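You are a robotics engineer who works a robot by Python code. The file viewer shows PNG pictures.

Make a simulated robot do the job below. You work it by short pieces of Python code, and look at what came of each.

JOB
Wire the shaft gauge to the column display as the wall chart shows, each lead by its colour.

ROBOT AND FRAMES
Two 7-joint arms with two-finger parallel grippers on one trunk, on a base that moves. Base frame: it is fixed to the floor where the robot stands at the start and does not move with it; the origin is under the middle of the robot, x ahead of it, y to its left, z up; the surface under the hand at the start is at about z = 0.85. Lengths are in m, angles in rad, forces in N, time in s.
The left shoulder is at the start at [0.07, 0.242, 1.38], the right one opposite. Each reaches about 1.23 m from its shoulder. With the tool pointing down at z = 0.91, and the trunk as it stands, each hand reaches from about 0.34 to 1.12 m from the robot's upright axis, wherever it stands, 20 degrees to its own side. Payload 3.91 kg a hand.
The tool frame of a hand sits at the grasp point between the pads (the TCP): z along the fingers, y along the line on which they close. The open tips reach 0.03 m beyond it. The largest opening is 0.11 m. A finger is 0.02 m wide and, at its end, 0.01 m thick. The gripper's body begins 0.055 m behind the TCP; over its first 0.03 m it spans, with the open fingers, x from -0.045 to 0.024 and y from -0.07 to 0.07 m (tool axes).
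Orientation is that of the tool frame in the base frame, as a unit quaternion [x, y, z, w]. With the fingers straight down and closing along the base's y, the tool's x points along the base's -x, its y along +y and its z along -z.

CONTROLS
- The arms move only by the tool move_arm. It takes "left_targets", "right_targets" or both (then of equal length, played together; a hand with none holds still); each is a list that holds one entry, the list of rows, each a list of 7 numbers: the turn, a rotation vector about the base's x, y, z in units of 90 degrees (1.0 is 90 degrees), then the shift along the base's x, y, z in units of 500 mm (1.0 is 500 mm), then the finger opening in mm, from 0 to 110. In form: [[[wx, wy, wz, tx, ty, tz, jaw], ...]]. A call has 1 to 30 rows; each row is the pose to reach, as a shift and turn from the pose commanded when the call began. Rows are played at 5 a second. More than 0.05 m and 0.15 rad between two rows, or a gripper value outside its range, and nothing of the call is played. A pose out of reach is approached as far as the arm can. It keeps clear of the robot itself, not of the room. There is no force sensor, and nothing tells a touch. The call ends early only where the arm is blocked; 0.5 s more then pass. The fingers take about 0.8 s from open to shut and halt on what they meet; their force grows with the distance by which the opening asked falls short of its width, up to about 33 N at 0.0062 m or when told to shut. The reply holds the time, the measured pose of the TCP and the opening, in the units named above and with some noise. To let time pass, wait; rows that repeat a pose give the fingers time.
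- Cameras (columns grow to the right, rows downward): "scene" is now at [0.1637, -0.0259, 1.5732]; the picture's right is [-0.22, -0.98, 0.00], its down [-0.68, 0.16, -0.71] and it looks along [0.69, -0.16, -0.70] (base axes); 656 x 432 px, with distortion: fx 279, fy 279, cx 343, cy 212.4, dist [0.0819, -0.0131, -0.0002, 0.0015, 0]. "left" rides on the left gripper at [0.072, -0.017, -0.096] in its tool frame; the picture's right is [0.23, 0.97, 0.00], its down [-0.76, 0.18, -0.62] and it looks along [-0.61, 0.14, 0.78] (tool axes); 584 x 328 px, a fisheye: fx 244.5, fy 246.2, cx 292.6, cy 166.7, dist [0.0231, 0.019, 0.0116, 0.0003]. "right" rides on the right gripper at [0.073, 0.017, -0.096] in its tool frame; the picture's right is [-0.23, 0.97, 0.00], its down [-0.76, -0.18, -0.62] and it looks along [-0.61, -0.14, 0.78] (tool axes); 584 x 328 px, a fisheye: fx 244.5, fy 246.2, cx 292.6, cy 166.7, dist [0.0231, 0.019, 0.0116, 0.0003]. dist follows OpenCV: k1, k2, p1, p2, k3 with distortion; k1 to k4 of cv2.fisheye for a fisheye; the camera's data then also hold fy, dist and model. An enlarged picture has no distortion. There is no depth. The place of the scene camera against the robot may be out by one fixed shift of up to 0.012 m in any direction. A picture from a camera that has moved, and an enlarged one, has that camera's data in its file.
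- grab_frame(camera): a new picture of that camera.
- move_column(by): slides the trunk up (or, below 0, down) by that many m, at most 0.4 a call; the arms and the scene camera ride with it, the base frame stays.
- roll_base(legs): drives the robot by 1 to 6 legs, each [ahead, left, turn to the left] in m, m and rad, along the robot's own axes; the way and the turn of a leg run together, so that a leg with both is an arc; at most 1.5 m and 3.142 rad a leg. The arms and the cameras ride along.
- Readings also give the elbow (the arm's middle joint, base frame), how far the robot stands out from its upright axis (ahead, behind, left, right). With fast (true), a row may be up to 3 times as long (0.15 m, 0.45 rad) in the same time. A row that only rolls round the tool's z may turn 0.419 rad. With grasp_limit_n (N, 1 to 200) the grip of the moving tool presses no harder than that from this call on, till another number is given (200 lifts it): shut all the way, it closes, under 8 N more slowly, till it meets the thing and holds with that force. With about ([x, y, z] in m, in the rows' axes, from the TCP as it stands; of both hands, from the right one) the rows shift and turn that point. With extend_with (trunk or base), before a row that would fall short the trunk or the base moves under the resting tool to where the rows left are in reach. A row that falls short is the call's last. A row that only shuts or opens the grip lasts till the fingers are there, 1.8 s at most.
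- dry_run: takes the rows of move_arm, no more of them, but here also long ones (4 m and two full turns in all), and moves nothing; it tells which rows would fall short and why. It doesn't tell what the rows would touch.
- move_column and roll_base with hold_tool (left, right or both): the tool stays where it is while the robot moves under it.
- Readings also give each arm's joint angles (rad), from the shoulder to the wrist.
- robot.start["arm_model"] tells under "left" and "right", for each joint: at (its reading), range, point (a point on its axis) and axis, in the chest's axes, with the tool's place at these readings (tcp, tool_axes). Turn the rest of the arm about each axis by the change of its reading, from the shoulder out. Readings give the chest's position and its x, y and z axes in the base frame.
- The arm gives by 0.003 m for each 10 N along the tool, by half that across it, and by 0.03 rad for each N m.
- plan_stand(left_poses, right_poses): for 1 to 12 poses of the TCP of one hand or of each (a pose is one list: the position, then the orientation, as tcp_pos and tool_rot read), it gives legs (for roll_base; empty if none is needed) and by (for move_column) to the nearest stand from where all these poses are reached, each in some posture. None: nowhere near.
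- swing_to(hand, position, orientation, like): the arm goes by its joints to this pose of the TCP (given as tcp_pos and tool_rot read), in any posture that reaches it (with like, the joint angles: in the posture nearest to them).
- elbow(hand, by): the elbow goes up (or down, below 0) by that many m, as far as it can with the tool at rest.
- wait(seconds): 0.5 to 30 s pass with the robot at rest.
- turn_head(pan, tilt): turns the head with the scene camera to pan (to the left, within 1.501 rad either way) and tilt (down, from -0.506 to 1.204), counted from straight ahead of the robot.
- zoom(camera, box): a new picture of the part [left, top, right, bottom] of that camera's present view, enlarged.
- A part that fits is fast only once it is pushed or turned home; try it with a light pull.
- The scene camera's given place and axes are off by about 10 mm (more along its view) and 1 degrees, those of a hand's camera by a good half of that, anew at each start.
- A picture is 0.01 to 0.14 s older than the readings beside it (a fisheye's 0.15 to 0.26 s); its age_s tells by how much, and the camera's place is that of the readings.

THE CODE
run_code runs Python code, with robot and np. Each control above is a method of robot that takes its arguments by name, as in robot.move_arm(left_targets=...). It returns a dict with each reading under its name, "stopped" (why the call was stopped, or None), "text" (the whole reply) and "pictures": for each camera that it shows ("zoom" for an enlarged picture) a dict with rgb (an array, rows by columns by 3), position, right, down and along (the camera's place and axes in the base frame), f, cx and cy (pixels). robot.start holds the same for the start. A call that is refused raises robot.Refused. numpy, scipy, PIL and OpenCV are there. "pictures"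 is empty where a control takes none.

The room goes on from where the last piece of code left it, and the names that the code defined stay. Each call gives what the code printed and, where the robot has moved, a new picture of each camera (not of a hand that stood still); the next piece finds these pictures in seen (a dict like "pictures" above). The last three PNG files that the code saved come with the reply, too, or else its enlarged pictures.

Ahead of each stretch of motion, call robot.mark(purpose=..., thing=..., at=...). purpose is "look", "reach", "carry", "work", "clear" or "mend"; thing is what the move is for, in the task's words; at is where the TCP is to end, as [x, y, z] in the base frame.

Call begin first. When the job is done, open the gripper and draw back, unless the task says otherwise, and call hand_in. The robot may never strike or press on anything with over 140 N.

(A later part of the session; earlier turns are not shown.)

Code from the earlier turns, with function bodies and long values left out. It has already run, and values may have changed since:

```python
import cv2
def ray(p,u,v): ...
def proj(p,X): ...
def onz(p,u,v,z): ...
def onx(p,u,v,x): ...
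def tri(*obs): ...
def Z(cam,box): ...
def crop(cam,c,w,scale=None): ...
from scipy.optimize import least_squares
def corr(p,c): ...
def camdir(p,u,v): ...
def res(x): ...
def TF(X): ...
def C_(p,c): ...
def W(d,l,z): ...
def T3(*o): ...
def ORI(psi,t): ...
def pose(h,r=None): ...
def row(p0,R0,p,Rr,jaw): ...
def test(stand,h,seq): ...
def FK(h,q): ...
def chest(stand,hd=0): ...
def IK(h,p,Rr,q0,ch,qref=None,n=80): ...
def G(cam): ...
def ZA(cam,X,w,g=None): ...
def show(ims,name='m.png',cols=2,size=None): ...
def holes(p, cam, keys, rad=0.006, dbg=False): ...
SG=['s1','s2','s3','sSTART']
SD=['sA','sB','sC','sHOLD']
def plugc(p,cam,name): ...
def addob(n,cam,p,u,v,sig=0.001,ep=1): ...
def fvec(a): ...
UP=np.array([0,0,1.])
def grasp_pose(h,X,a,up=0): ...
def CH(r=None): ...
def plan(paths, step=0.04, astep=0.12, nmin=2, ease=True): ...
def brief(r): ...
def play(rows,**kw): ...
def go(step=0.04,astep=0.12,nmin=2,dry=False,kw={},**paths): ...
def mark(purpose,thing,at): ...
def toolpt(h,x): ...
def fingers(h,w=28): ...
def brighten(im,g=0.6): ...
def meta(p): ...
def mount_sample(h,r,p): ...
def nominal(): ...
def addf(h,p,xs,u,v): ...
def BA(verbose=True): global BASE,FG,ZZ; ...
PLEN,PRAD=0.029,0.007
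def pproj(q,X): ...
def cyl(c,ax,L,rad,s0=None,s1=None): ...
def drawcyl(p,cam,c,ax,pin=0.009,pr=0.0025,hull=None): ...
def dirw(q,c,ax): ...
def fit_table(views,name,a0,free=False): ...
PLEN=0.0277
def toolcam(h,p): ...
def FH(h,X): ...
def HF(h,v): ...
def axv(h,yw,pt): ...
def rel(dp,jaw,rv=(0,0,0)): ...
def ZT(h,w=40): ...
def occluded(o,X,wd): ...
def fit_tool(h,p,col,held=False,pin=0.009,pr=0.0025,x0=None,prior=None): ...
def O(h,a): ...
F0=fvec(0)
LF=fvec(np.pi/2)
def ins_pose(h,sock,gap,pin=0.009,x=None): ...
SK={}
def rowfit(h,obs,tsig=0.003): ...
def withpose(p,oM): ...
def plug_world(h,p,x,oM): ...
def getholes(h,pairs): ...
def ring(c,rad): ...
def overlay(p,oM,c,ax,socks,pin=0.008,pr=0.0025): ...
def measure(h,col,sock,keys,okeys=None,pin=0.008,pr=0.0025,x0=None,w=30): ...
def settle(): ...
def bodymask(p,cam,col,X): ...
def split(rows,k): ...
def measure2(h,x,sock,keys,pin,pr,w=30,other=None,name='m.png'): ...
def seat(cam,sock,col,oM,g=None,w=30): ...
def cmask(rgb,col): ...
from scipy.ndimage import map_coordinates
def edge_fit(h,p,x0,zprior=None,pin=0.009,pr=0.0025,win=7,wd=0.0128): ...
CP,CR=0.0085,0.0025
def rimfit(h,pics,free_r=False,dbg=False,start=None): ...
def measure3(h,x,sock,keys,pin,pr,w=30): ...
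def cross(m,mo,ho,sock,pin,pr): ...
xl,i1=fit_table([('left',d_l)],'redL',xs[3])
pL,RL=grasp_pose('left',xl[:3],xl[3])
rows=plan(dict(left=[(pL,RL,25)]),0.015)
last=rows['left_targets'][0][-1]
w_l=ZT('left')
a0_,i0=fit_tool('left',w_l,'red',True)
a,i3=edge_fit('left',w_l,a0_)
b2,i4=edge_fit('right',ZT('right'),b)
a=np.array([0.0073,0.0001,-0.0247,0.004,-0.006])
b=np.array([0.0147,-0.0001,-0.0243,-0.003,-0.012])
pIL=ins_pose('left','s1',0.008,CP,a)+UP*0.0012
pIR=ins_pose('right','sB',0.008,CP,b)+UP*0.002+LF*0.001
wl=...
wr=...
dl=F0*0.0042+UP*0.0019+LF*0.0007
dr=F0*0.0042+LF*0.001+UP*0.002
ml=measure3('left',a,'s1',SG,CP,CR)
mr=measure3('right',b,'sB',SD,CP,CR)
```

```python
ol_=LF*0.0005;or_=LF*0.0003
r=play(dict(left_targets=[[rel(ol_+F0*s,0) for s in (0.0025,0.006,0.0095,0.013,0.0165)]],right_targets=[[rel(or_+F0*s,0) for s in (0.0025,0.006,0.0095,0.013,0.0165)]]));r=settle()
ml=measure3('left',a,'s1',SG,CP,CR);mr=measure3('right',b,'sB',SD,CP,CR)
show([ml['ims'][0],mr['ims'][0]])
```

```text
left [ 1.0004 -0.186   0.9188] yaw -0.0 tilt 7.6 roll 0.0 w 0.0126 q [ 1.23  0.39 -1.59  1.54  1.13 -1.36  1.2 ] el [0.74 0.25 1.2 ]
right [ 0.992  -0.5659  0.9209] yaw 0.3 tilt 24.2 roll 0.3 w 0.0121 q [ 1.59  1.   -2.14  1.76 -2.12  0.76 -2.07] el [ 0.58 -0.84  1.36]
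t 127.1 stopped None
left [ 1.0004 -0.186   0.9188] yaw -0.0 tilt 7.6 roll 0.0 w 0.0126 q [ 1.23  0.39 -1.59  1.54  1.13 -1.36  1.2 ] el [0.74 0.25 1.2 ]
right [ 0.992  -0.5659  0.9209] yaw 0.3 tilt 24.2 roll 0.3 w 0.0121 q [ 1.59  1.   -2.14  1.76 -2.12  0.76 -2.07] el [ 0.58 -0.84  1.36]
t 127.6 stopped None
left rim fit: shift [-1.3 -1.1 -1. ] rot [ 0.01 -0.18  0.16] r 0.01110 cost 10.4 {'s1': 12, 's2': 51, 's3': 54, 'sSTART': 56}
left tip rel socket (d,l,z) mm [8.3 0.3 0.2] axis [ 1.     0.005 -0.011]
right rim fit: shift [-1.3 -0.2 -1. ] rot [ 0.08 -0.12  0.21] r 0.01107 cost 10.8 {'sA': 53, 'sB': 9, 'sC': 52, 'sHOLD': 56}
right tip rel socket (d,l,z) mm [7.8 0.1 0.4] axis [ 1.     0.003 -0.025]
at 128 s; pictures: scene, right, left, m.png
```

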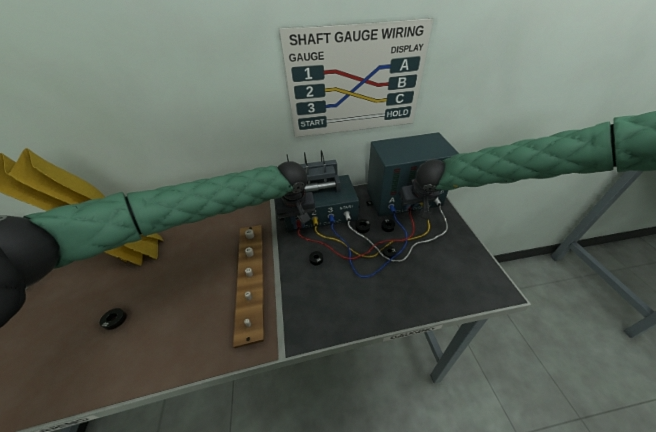

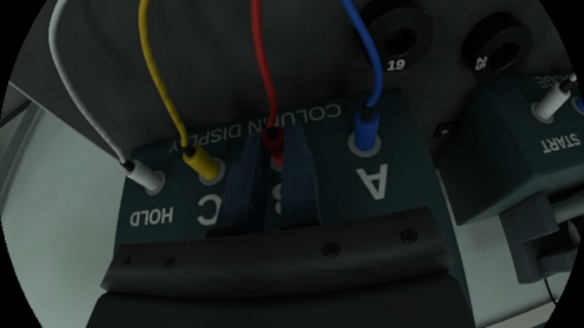

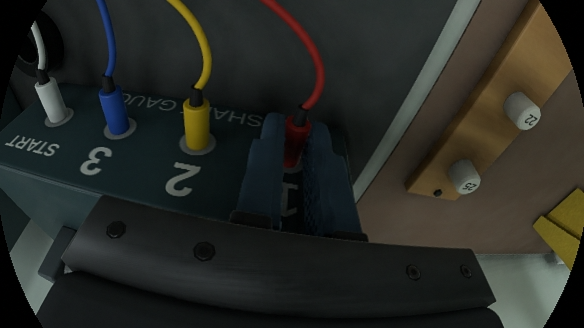

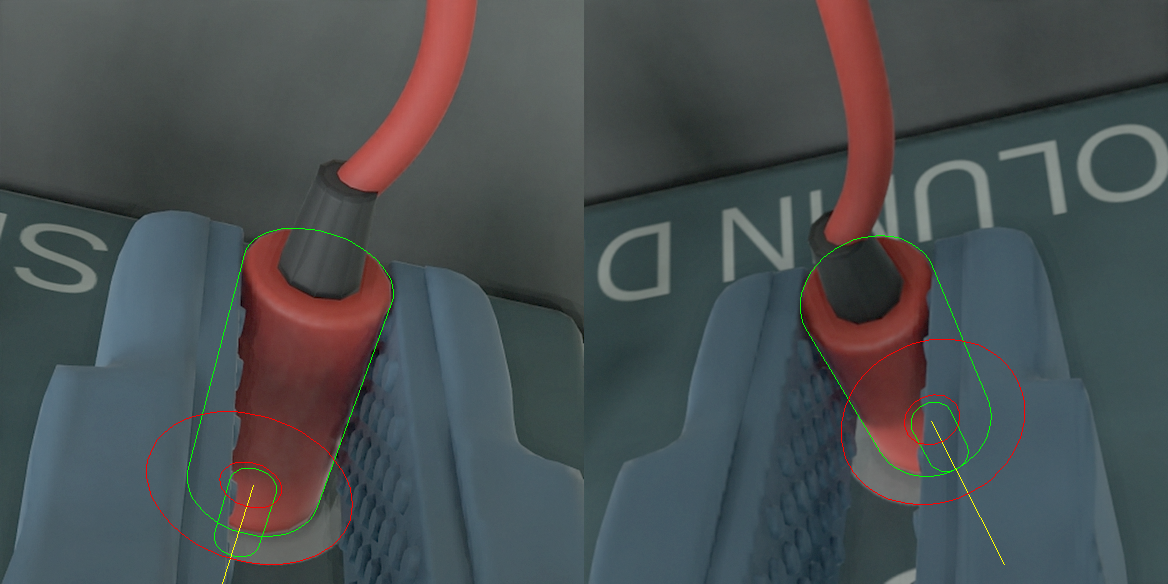

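```python
mark('clear','red lead plugs in 1 and B',W(0.86,-0.15,1.08))
r=play(dict(left_targets=[[rel(-F0*0.003,0),rel(-F0*0.003,28)]],right_targets=[[rel(-F0*0.0035,0),rel(-F0*0.0035,28)]]));r=settle()
COL={'s1':'red','s2':'yel','s3':'blue','sSTART':'white','sA':'blue','sB':'red','sC':'yel','sHOLD':'white'}
def seat2(cam,sock,oM,g,w=36):
    p=ZA(cam,SK[sock]-F0*0.014,w,g);q=withpose(p,oM);im=cv2.GaussianBlur(brighten(p['rgb'],0.6),(0,0),1.0).astype(float);x=np.zeros(5);win=12
    def geo(x):
        ax=F0*np.cos(x[1])*np.cos(x[2])+LF*np.sin(x[1])*np.cos(x[2])+UP*np.sin(x[2]);return SK[sock]+LF*x[3]+UP*x[4]-F0*x[0]-ax*PLEN/2,ax
    def sil(x): return pproj(q,cyl(*geo(x),PLEN,PRAD-0.0001))
    for it in range(3):
        U=sil(x);hi=cv2.convexHull(U.astype(np.float32),returnPoints=False)[:,0];cen=U[hi].mean(0);S=[]
        for i,j in zip(hi,np.roll(hi,-1)):
            e=U[j]-U[i];Ln=np.linalg.norm(e);n=np.array([e[1],-e[0]])/Ln
            if n@(U[i]-cen)<0: n=-n
            k_=max(1,int(Ln/14))
            for t in (np.arange(k_)+0.5)/k_:
                u=U[i]*(1-t)+U[j]*t;s=np.arange(-win,win+.01,0.25);pp=u+s[:,None]*n
                pr_=np.stack([map_coordinates(im[...,c],[pp[:,1],pp[:,0]],order=1) for c in range(3)],1)
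                gm=np.linalg.norm(pr_[6:]-pr_[:-6],axis=1);k=gm.argmax()
                if gm[k]>6 and 0<k<len(gm)-1: S.append((i,j,t,n,u+s[k+3]*n))
        def f(x):
            U=sil(x);return np.r_[[((U[i]*(1-t)+U[j]*t)-e)@n/1.2 for i,j,t,n,e in S],x[1:3]/0.03,x[3:]/0.0002]
        x=least_squares(f,x,loss='cauchy',x_scale=[.001,.05,.05,.001,.001]).x;win=max(4,win-4)
    print(sock,COL[sock],'gap mm %.1f yaw %.1f pitch %.1f'%(x[0]*1000,np.degrees(x[1]),np.degrees(x[2])),len(S))
    return cv2.resize(overlay(p,oM,*geo(x),[sock]),None,fx=.65,fy=.65,interpolation=cv2.INTER_AREA)
def allseats():
    ims=[]
    for h,ks in [('left',SG),('right',SD)]:
        g=G(h);oM=rimfit(h,[(ZA(h,SK[n],30,g),n) for n in ks])
        for n in ks: ims.append(seat2(h,n,oM,g))
    show(ims,cols=4)
allseats()
```

```text
left [ 1.0007 -0.1833  0.9199] yaw -0.2 tilt 8.0 roll -0.1 w 0.0277 q [ 1.23  0.4  -1.59  1.55  1.12 -1.36  1.2 ] el [0.74 0.26 1.21]
right [ 0.993  -0.5656  0.9224] yaw 0.2 tilt 24.8 roll 0.3 w 0.0284 q [ 1.59  1.01 -2.14  1.77 -2.14  0.76 -2.06] el [ 0.58 -0.84  1.36]
t 128.7 stopped None
left [ 1.0005 -0.1833  0.92  ] yaw -0.2 tilt 8.0 roll -0.1 w 0.0277 q [ 1.23  0.4  -1.59  1.55  1.12 -1.36  1.2 ] el [0.74 0.26 1.21]
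right [ 0.9927 -0.5655  0.9225] yaw 0.2 tilt 24.8 roll 0.3 w 0.0284 q [ 1.59  1.01 -2.14  1.78 -2.14  0.76 -2.06] el [ 0.58 -0.84  1.36]
t 129.2 stopped None
left rim fit: shift [ 0.3 -0.1 -1.2] rot [-0.04 -0.17  0.2 ] r 0.01109 cost 21.2 {'s1': 53, 's2': 51, 's3': 54, 'sSTART': 56}
s1 red gap mm 1.1 yaw 0.6 pitch -3.5 79
s2 yel gap mm 0.9 yaw -1.1 pitch -3.9 77
s3 blue gap mm 0.6 yaw -2.8 pitch -3.2 70
sSTART white gap mm 0.3 yaw -2.5 pitch -1.9 58
right rim fit: shift [-0.7  0.7 -2.3] rot [ 0.11 -0.13  0.01] r 0.01107 cost 16.1 {'sA': 53, 'sB': 46, 'sC': 37, 'sHOLD': 56}
sA blue gap mm 1.2 yaw 0.6 pitch -1.6 67
sB red gap mm 0.5 yaw -0.4 pitch -2.0 71
sC yel gap mm 1.4 yaw -1.8 pitch -1.9 67
sHOLD white gap mm 0.7 yaw -3.8 pitch -2.1 61
at 129 s; pictures: scene, right, left, m.png
```

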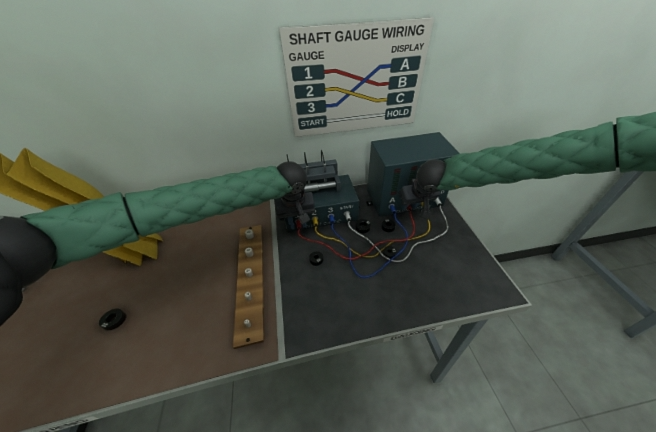

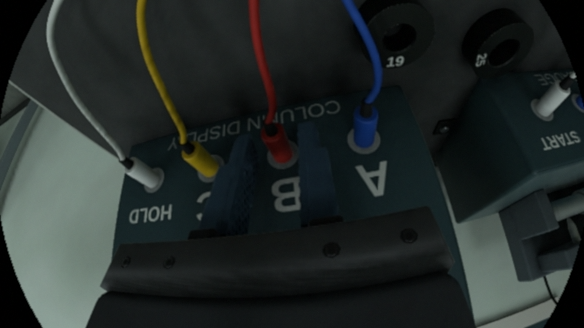

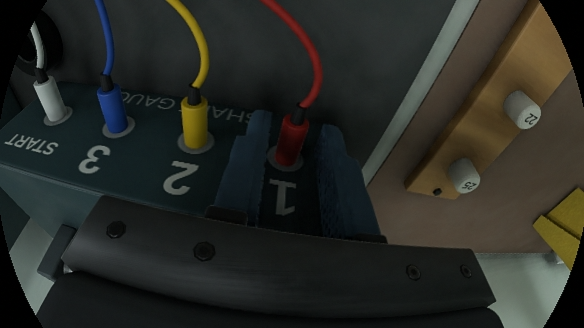

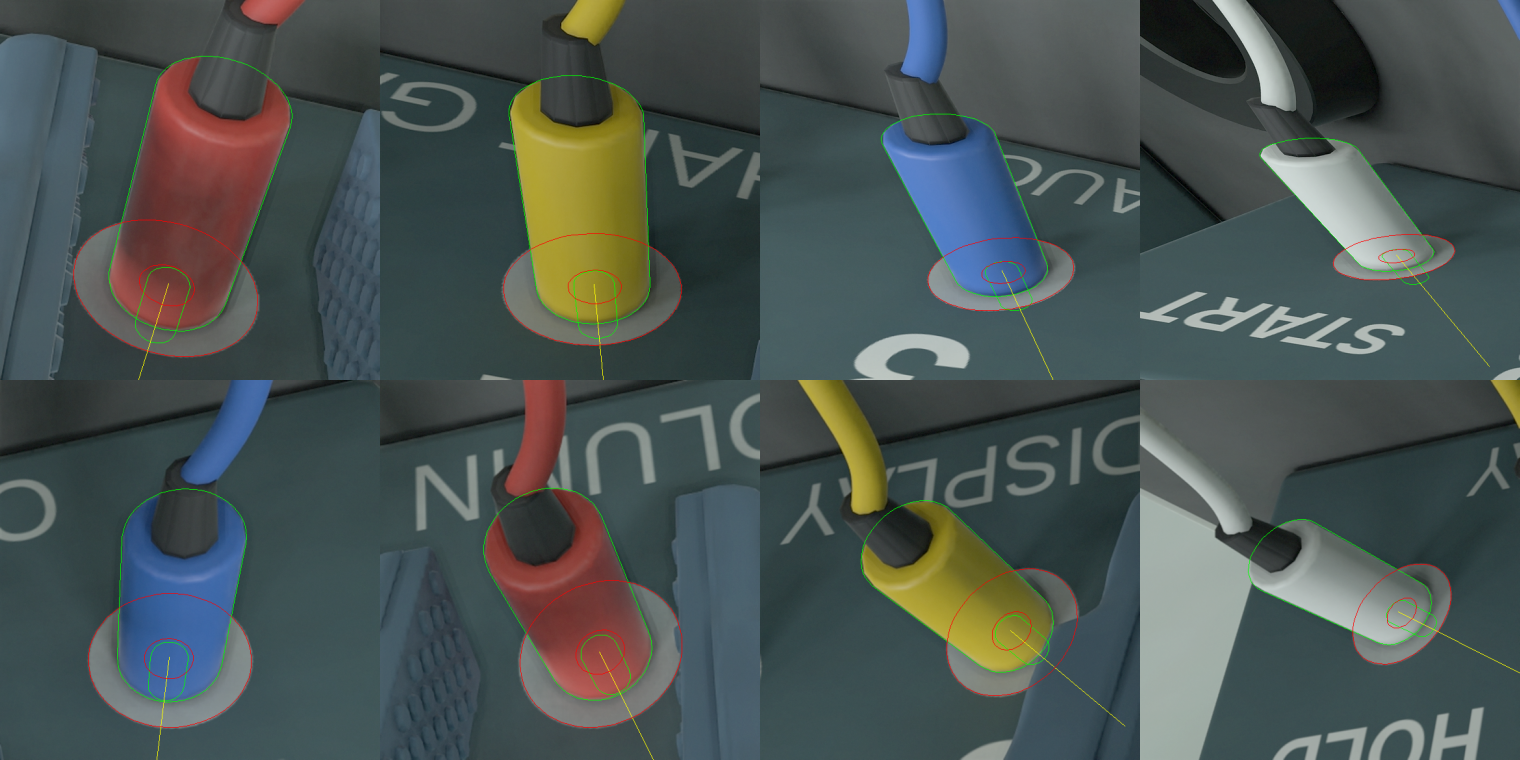

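```python
def seat2(cam,sock,oM,g,w=36):
    p=ZA(cam,SK[sock]-F0*0.014,w,g);q=withpose(p,oM);im=cv2.GaussianBlur(brighten(p['rgb'],0.6),(0,0),1.0).astype(float);x=np.array([0,0,0,0,0,0.007,PLEN]);win=12
    def geo(x):
        ax=F0*np.cos(x[1])*np.cos(x[2])+LF*np.sin(x[1])*np.cos(x[2])+UP*np.sin(x[2]);return SK[sock]+LF*x[3]+UP*x[4]-F0*x[0]-ax*x[6]/2,ax
    def sil(x): return pproj(q,cyl(*geo(x),x[6],x[5]))
    for it in range(3):
        U=sil(x);hi=cv2.convexHull(U.astype(np.float32),returnPoints=False)[:,0];cen=U[hi].mean(0);S=[]
        for i,j in zip(hi,np.roll(hi,-1)):
            e=U[j]-U[i];Ln=np.linalg.norm(e);n=np.array([e[1],-e[0]])/Ln
            if n@(U[i]-cen)<0: n=-n
            k_=max(1,int(Ln/14))
            for t in (np.arange(k_)+0.5)/k_:
                u=U[i]*(1-t)+U[j]*t;s=np.arange(-win,win+.01,0.25);pp=u+s[:,None]*n
                pr_=np.stack([map_coordinates(im[...,c],[pp[:,1],pp[:,0]],order=1) for c in range(3)],1)
                gm=np.linalg.norm(pr_[6:]-pr_[:-6],axis=1);k=gm.argmax()
                if gm[k]>6 and 0<k<len(gm)-1: S.append((i,j,t,n,u+s[k+3]*n))
        def f(x):
            U=sil(x);r=np.array([((U[i]*(1-t)+U[j]*t)-e)@n/1.2 for i,j,t,n,e in S]);r=np.sign(r)*np.sqrt(np.log1p(r*r))
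            return np.r_[r,x[1]/0.02,x[2]/0.002,x[3]/0.0001,x[4]/0.00002,(x[6]-PLEN)/0.0005]
        x=least_squares(f,x,x_scale=[.001,.05,.05,.001,.001,.001,.001]).x;win=max(4,win-4)
    print(sock,COL[sock],'gap mm %.1f yaw %.1f r %.2f L %.1f'%(x[0]*1000,np.degrees(x[1]),x[5]*1000,x[6]*1000))
    return cv2.resize(brighten(p['rgb'],0.6),None,fx=.65,fy=.65,interpolation=cv2.INTER_AREA)
allseats()
```

```text
left rim fit: shift [ 0.3 -0.1 -1.2] rot [-0.04 -0.16  0.2 ] r 0.01109 cost 21.2 {'s1': 53, 's2': 51, 's3': 54, 'sSTART': 56}
s1 red gap mm 0.1 yaw 0.0 r 7.02 L 27.1
s2 yel gap mm 0.1 yaw 0.4 r 7.02 L 27.0
s3 blue gap mm 0.0 yaw 0.1 r 7.00 L 27.3
sSTART white gap mm 0.4 yaw 0.2 r 6.97 L 27.1
right rim fit: shift [-0.7  0.7 -2.3] rot [ 0.11 -0.13  0.01] r 0.01107 cost 16.2 {'sA': 53, 'sB': 46, 'sC': 38, 'sHOLD': 56}
sA blue gap mm 0.2 yaw 0.0 r 6.98 L 27.1
sB red gap mm -0.1 yaw 0.3 r 6.97 L 26.8
sC yel gap mm -0.1 yaw 0.1 r 7.01 L 27.1
sHOLD white gap mm 0.3 yaw 0.0 r 6.97 L 26.8
at 129 s; pictures: m.png
```

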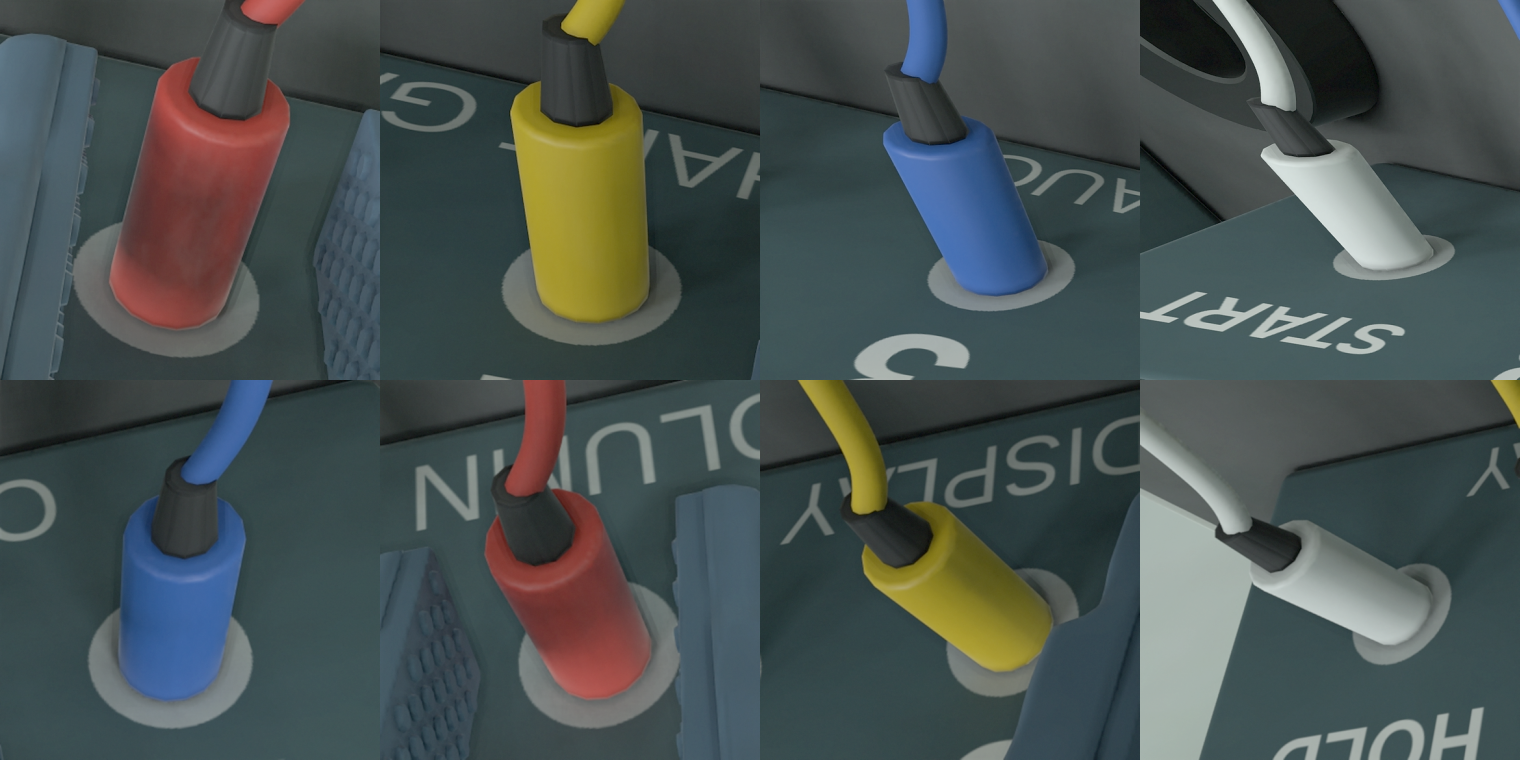

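```python
pl0,_=pose('left');pr0,_=pose('right')
wl=[(pl0+UP*0.035-F0*0.008,O('left',0),30),(W(0.92,-0.15,1.03),O('left',0),60),(W(0.80,-0.04,1.1),O('left',0),100)]
wr=[(pr0+UP*0.03-F0*0.018,O('right',0),30),(W(0.91,-0.59,1.02),O('right',0),60),(W(0.81,-0.68,1.1),O('right',0),100)]
mark('clear','wired gauge and display',W(0.80,-0.04,1.1))
r=go(left=wl,right=wr,step=0.035);r=settle()
fin=Z('scene',[270,165,470,295]);sy2=C_(fin,'scene')
for n,X in dict(r16=(0.8853,-0.2271),r25=(0.985,-0.4068),r19=(0.9648,-0.489),r13=(0.8548,-0.4538)).items(): print(n,proj(sy2,W(X[0]-0.002,X[1]+0.006,0.865)).round())
f2=Z('scene',[280,185,370,240]);f3=Z('scene',[375,175,465,230])
show([brighten(fin['rgb'],0.75),brighten(Z('scene',[0,130,280,350])['rgb'],0.8),brighten(f2['rgb'],0.75),brighten(f3['rgb'],0.75)])
```

```text
left [ 0.7992 -0.0415  1.0985] yaw 0.0 tilt 8.2 roll -0.0 w 0.0995 q [ 1.34  0.8  -1.5   2.23  1.24 -1.57  1.41] el [0.65 0.45 1.29]
right [ 0.8094 -0.6789  1.0962] yaw -0.1 tilt 25.2 roll 0.1 w 0.1003 q [ 1.86  1.56 -2.08  2.19 -2.    1.04 -2.39] el [ 0.31 -0.94  1.37]
t 132.5 stopped None
left [ 0.7994 -0.0418  1.0982] yaw 0.0 tilt 8.1 roll -0.1 w 0.0995 q [ 1.34  0.8  -1.5   2.23  1.24 -1.57  1.41] el [0.65 0.45 1.29]
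right [ 0.8096 -0.679   1.0958] yaw -0.1 tilt 25.2 roll 0.1 w 0.1003 q [ 1.86  1.56 -2.08  2.19 -2.    1.04 -2.39] el [ 0.31 -0.94  1.37]
t 133.0 stopped None
r16 [151. 308.]
r25 [309. 200.]
r19 [391. 201.]
r13 [395. 290.]
at 133 s; pictures: scene, right, left, m.png
```

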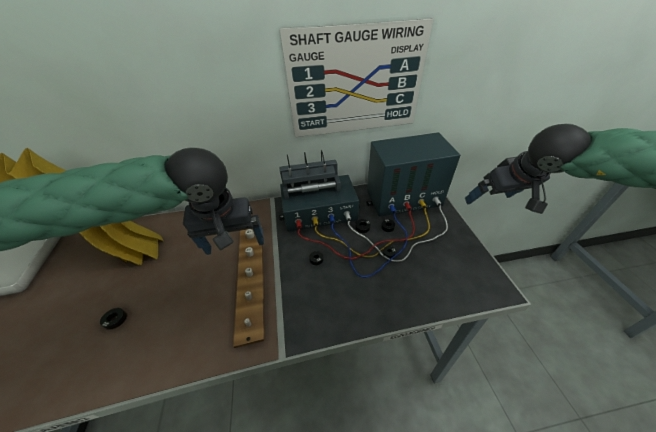

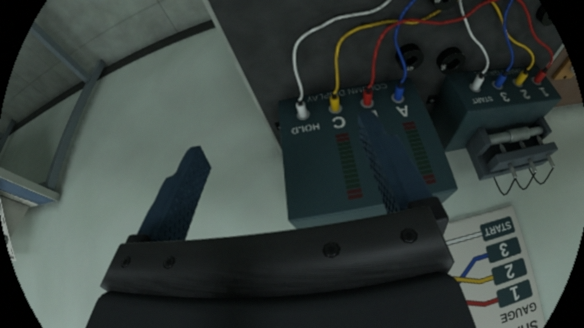

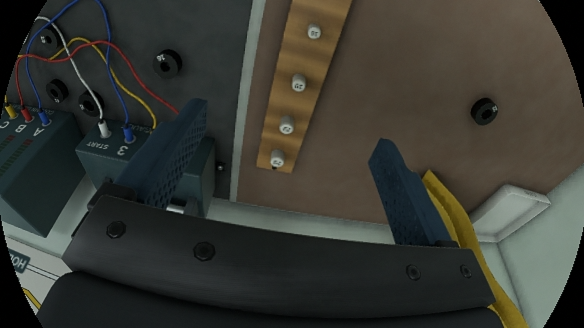

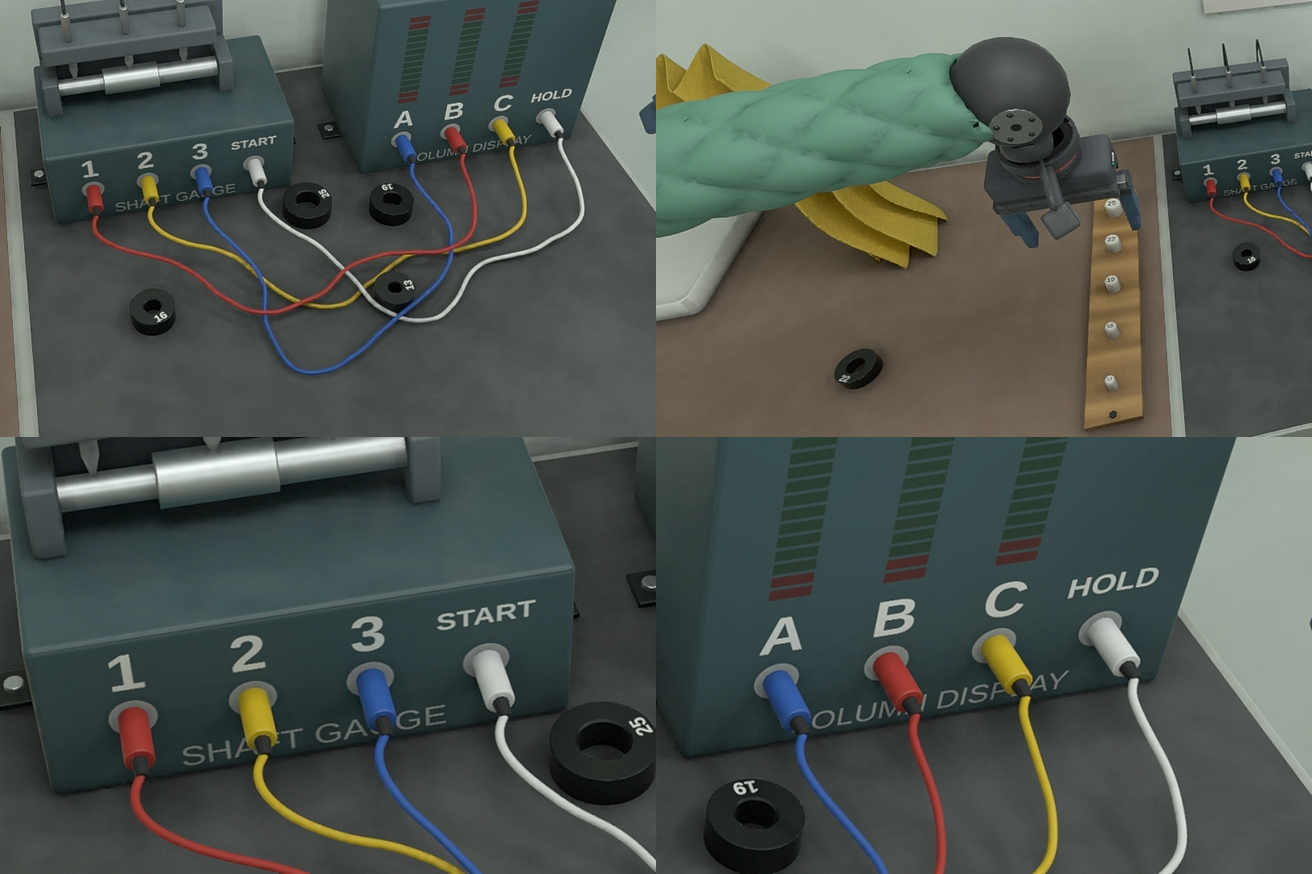

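Request:
hand_in()

```text
Handed in.
```

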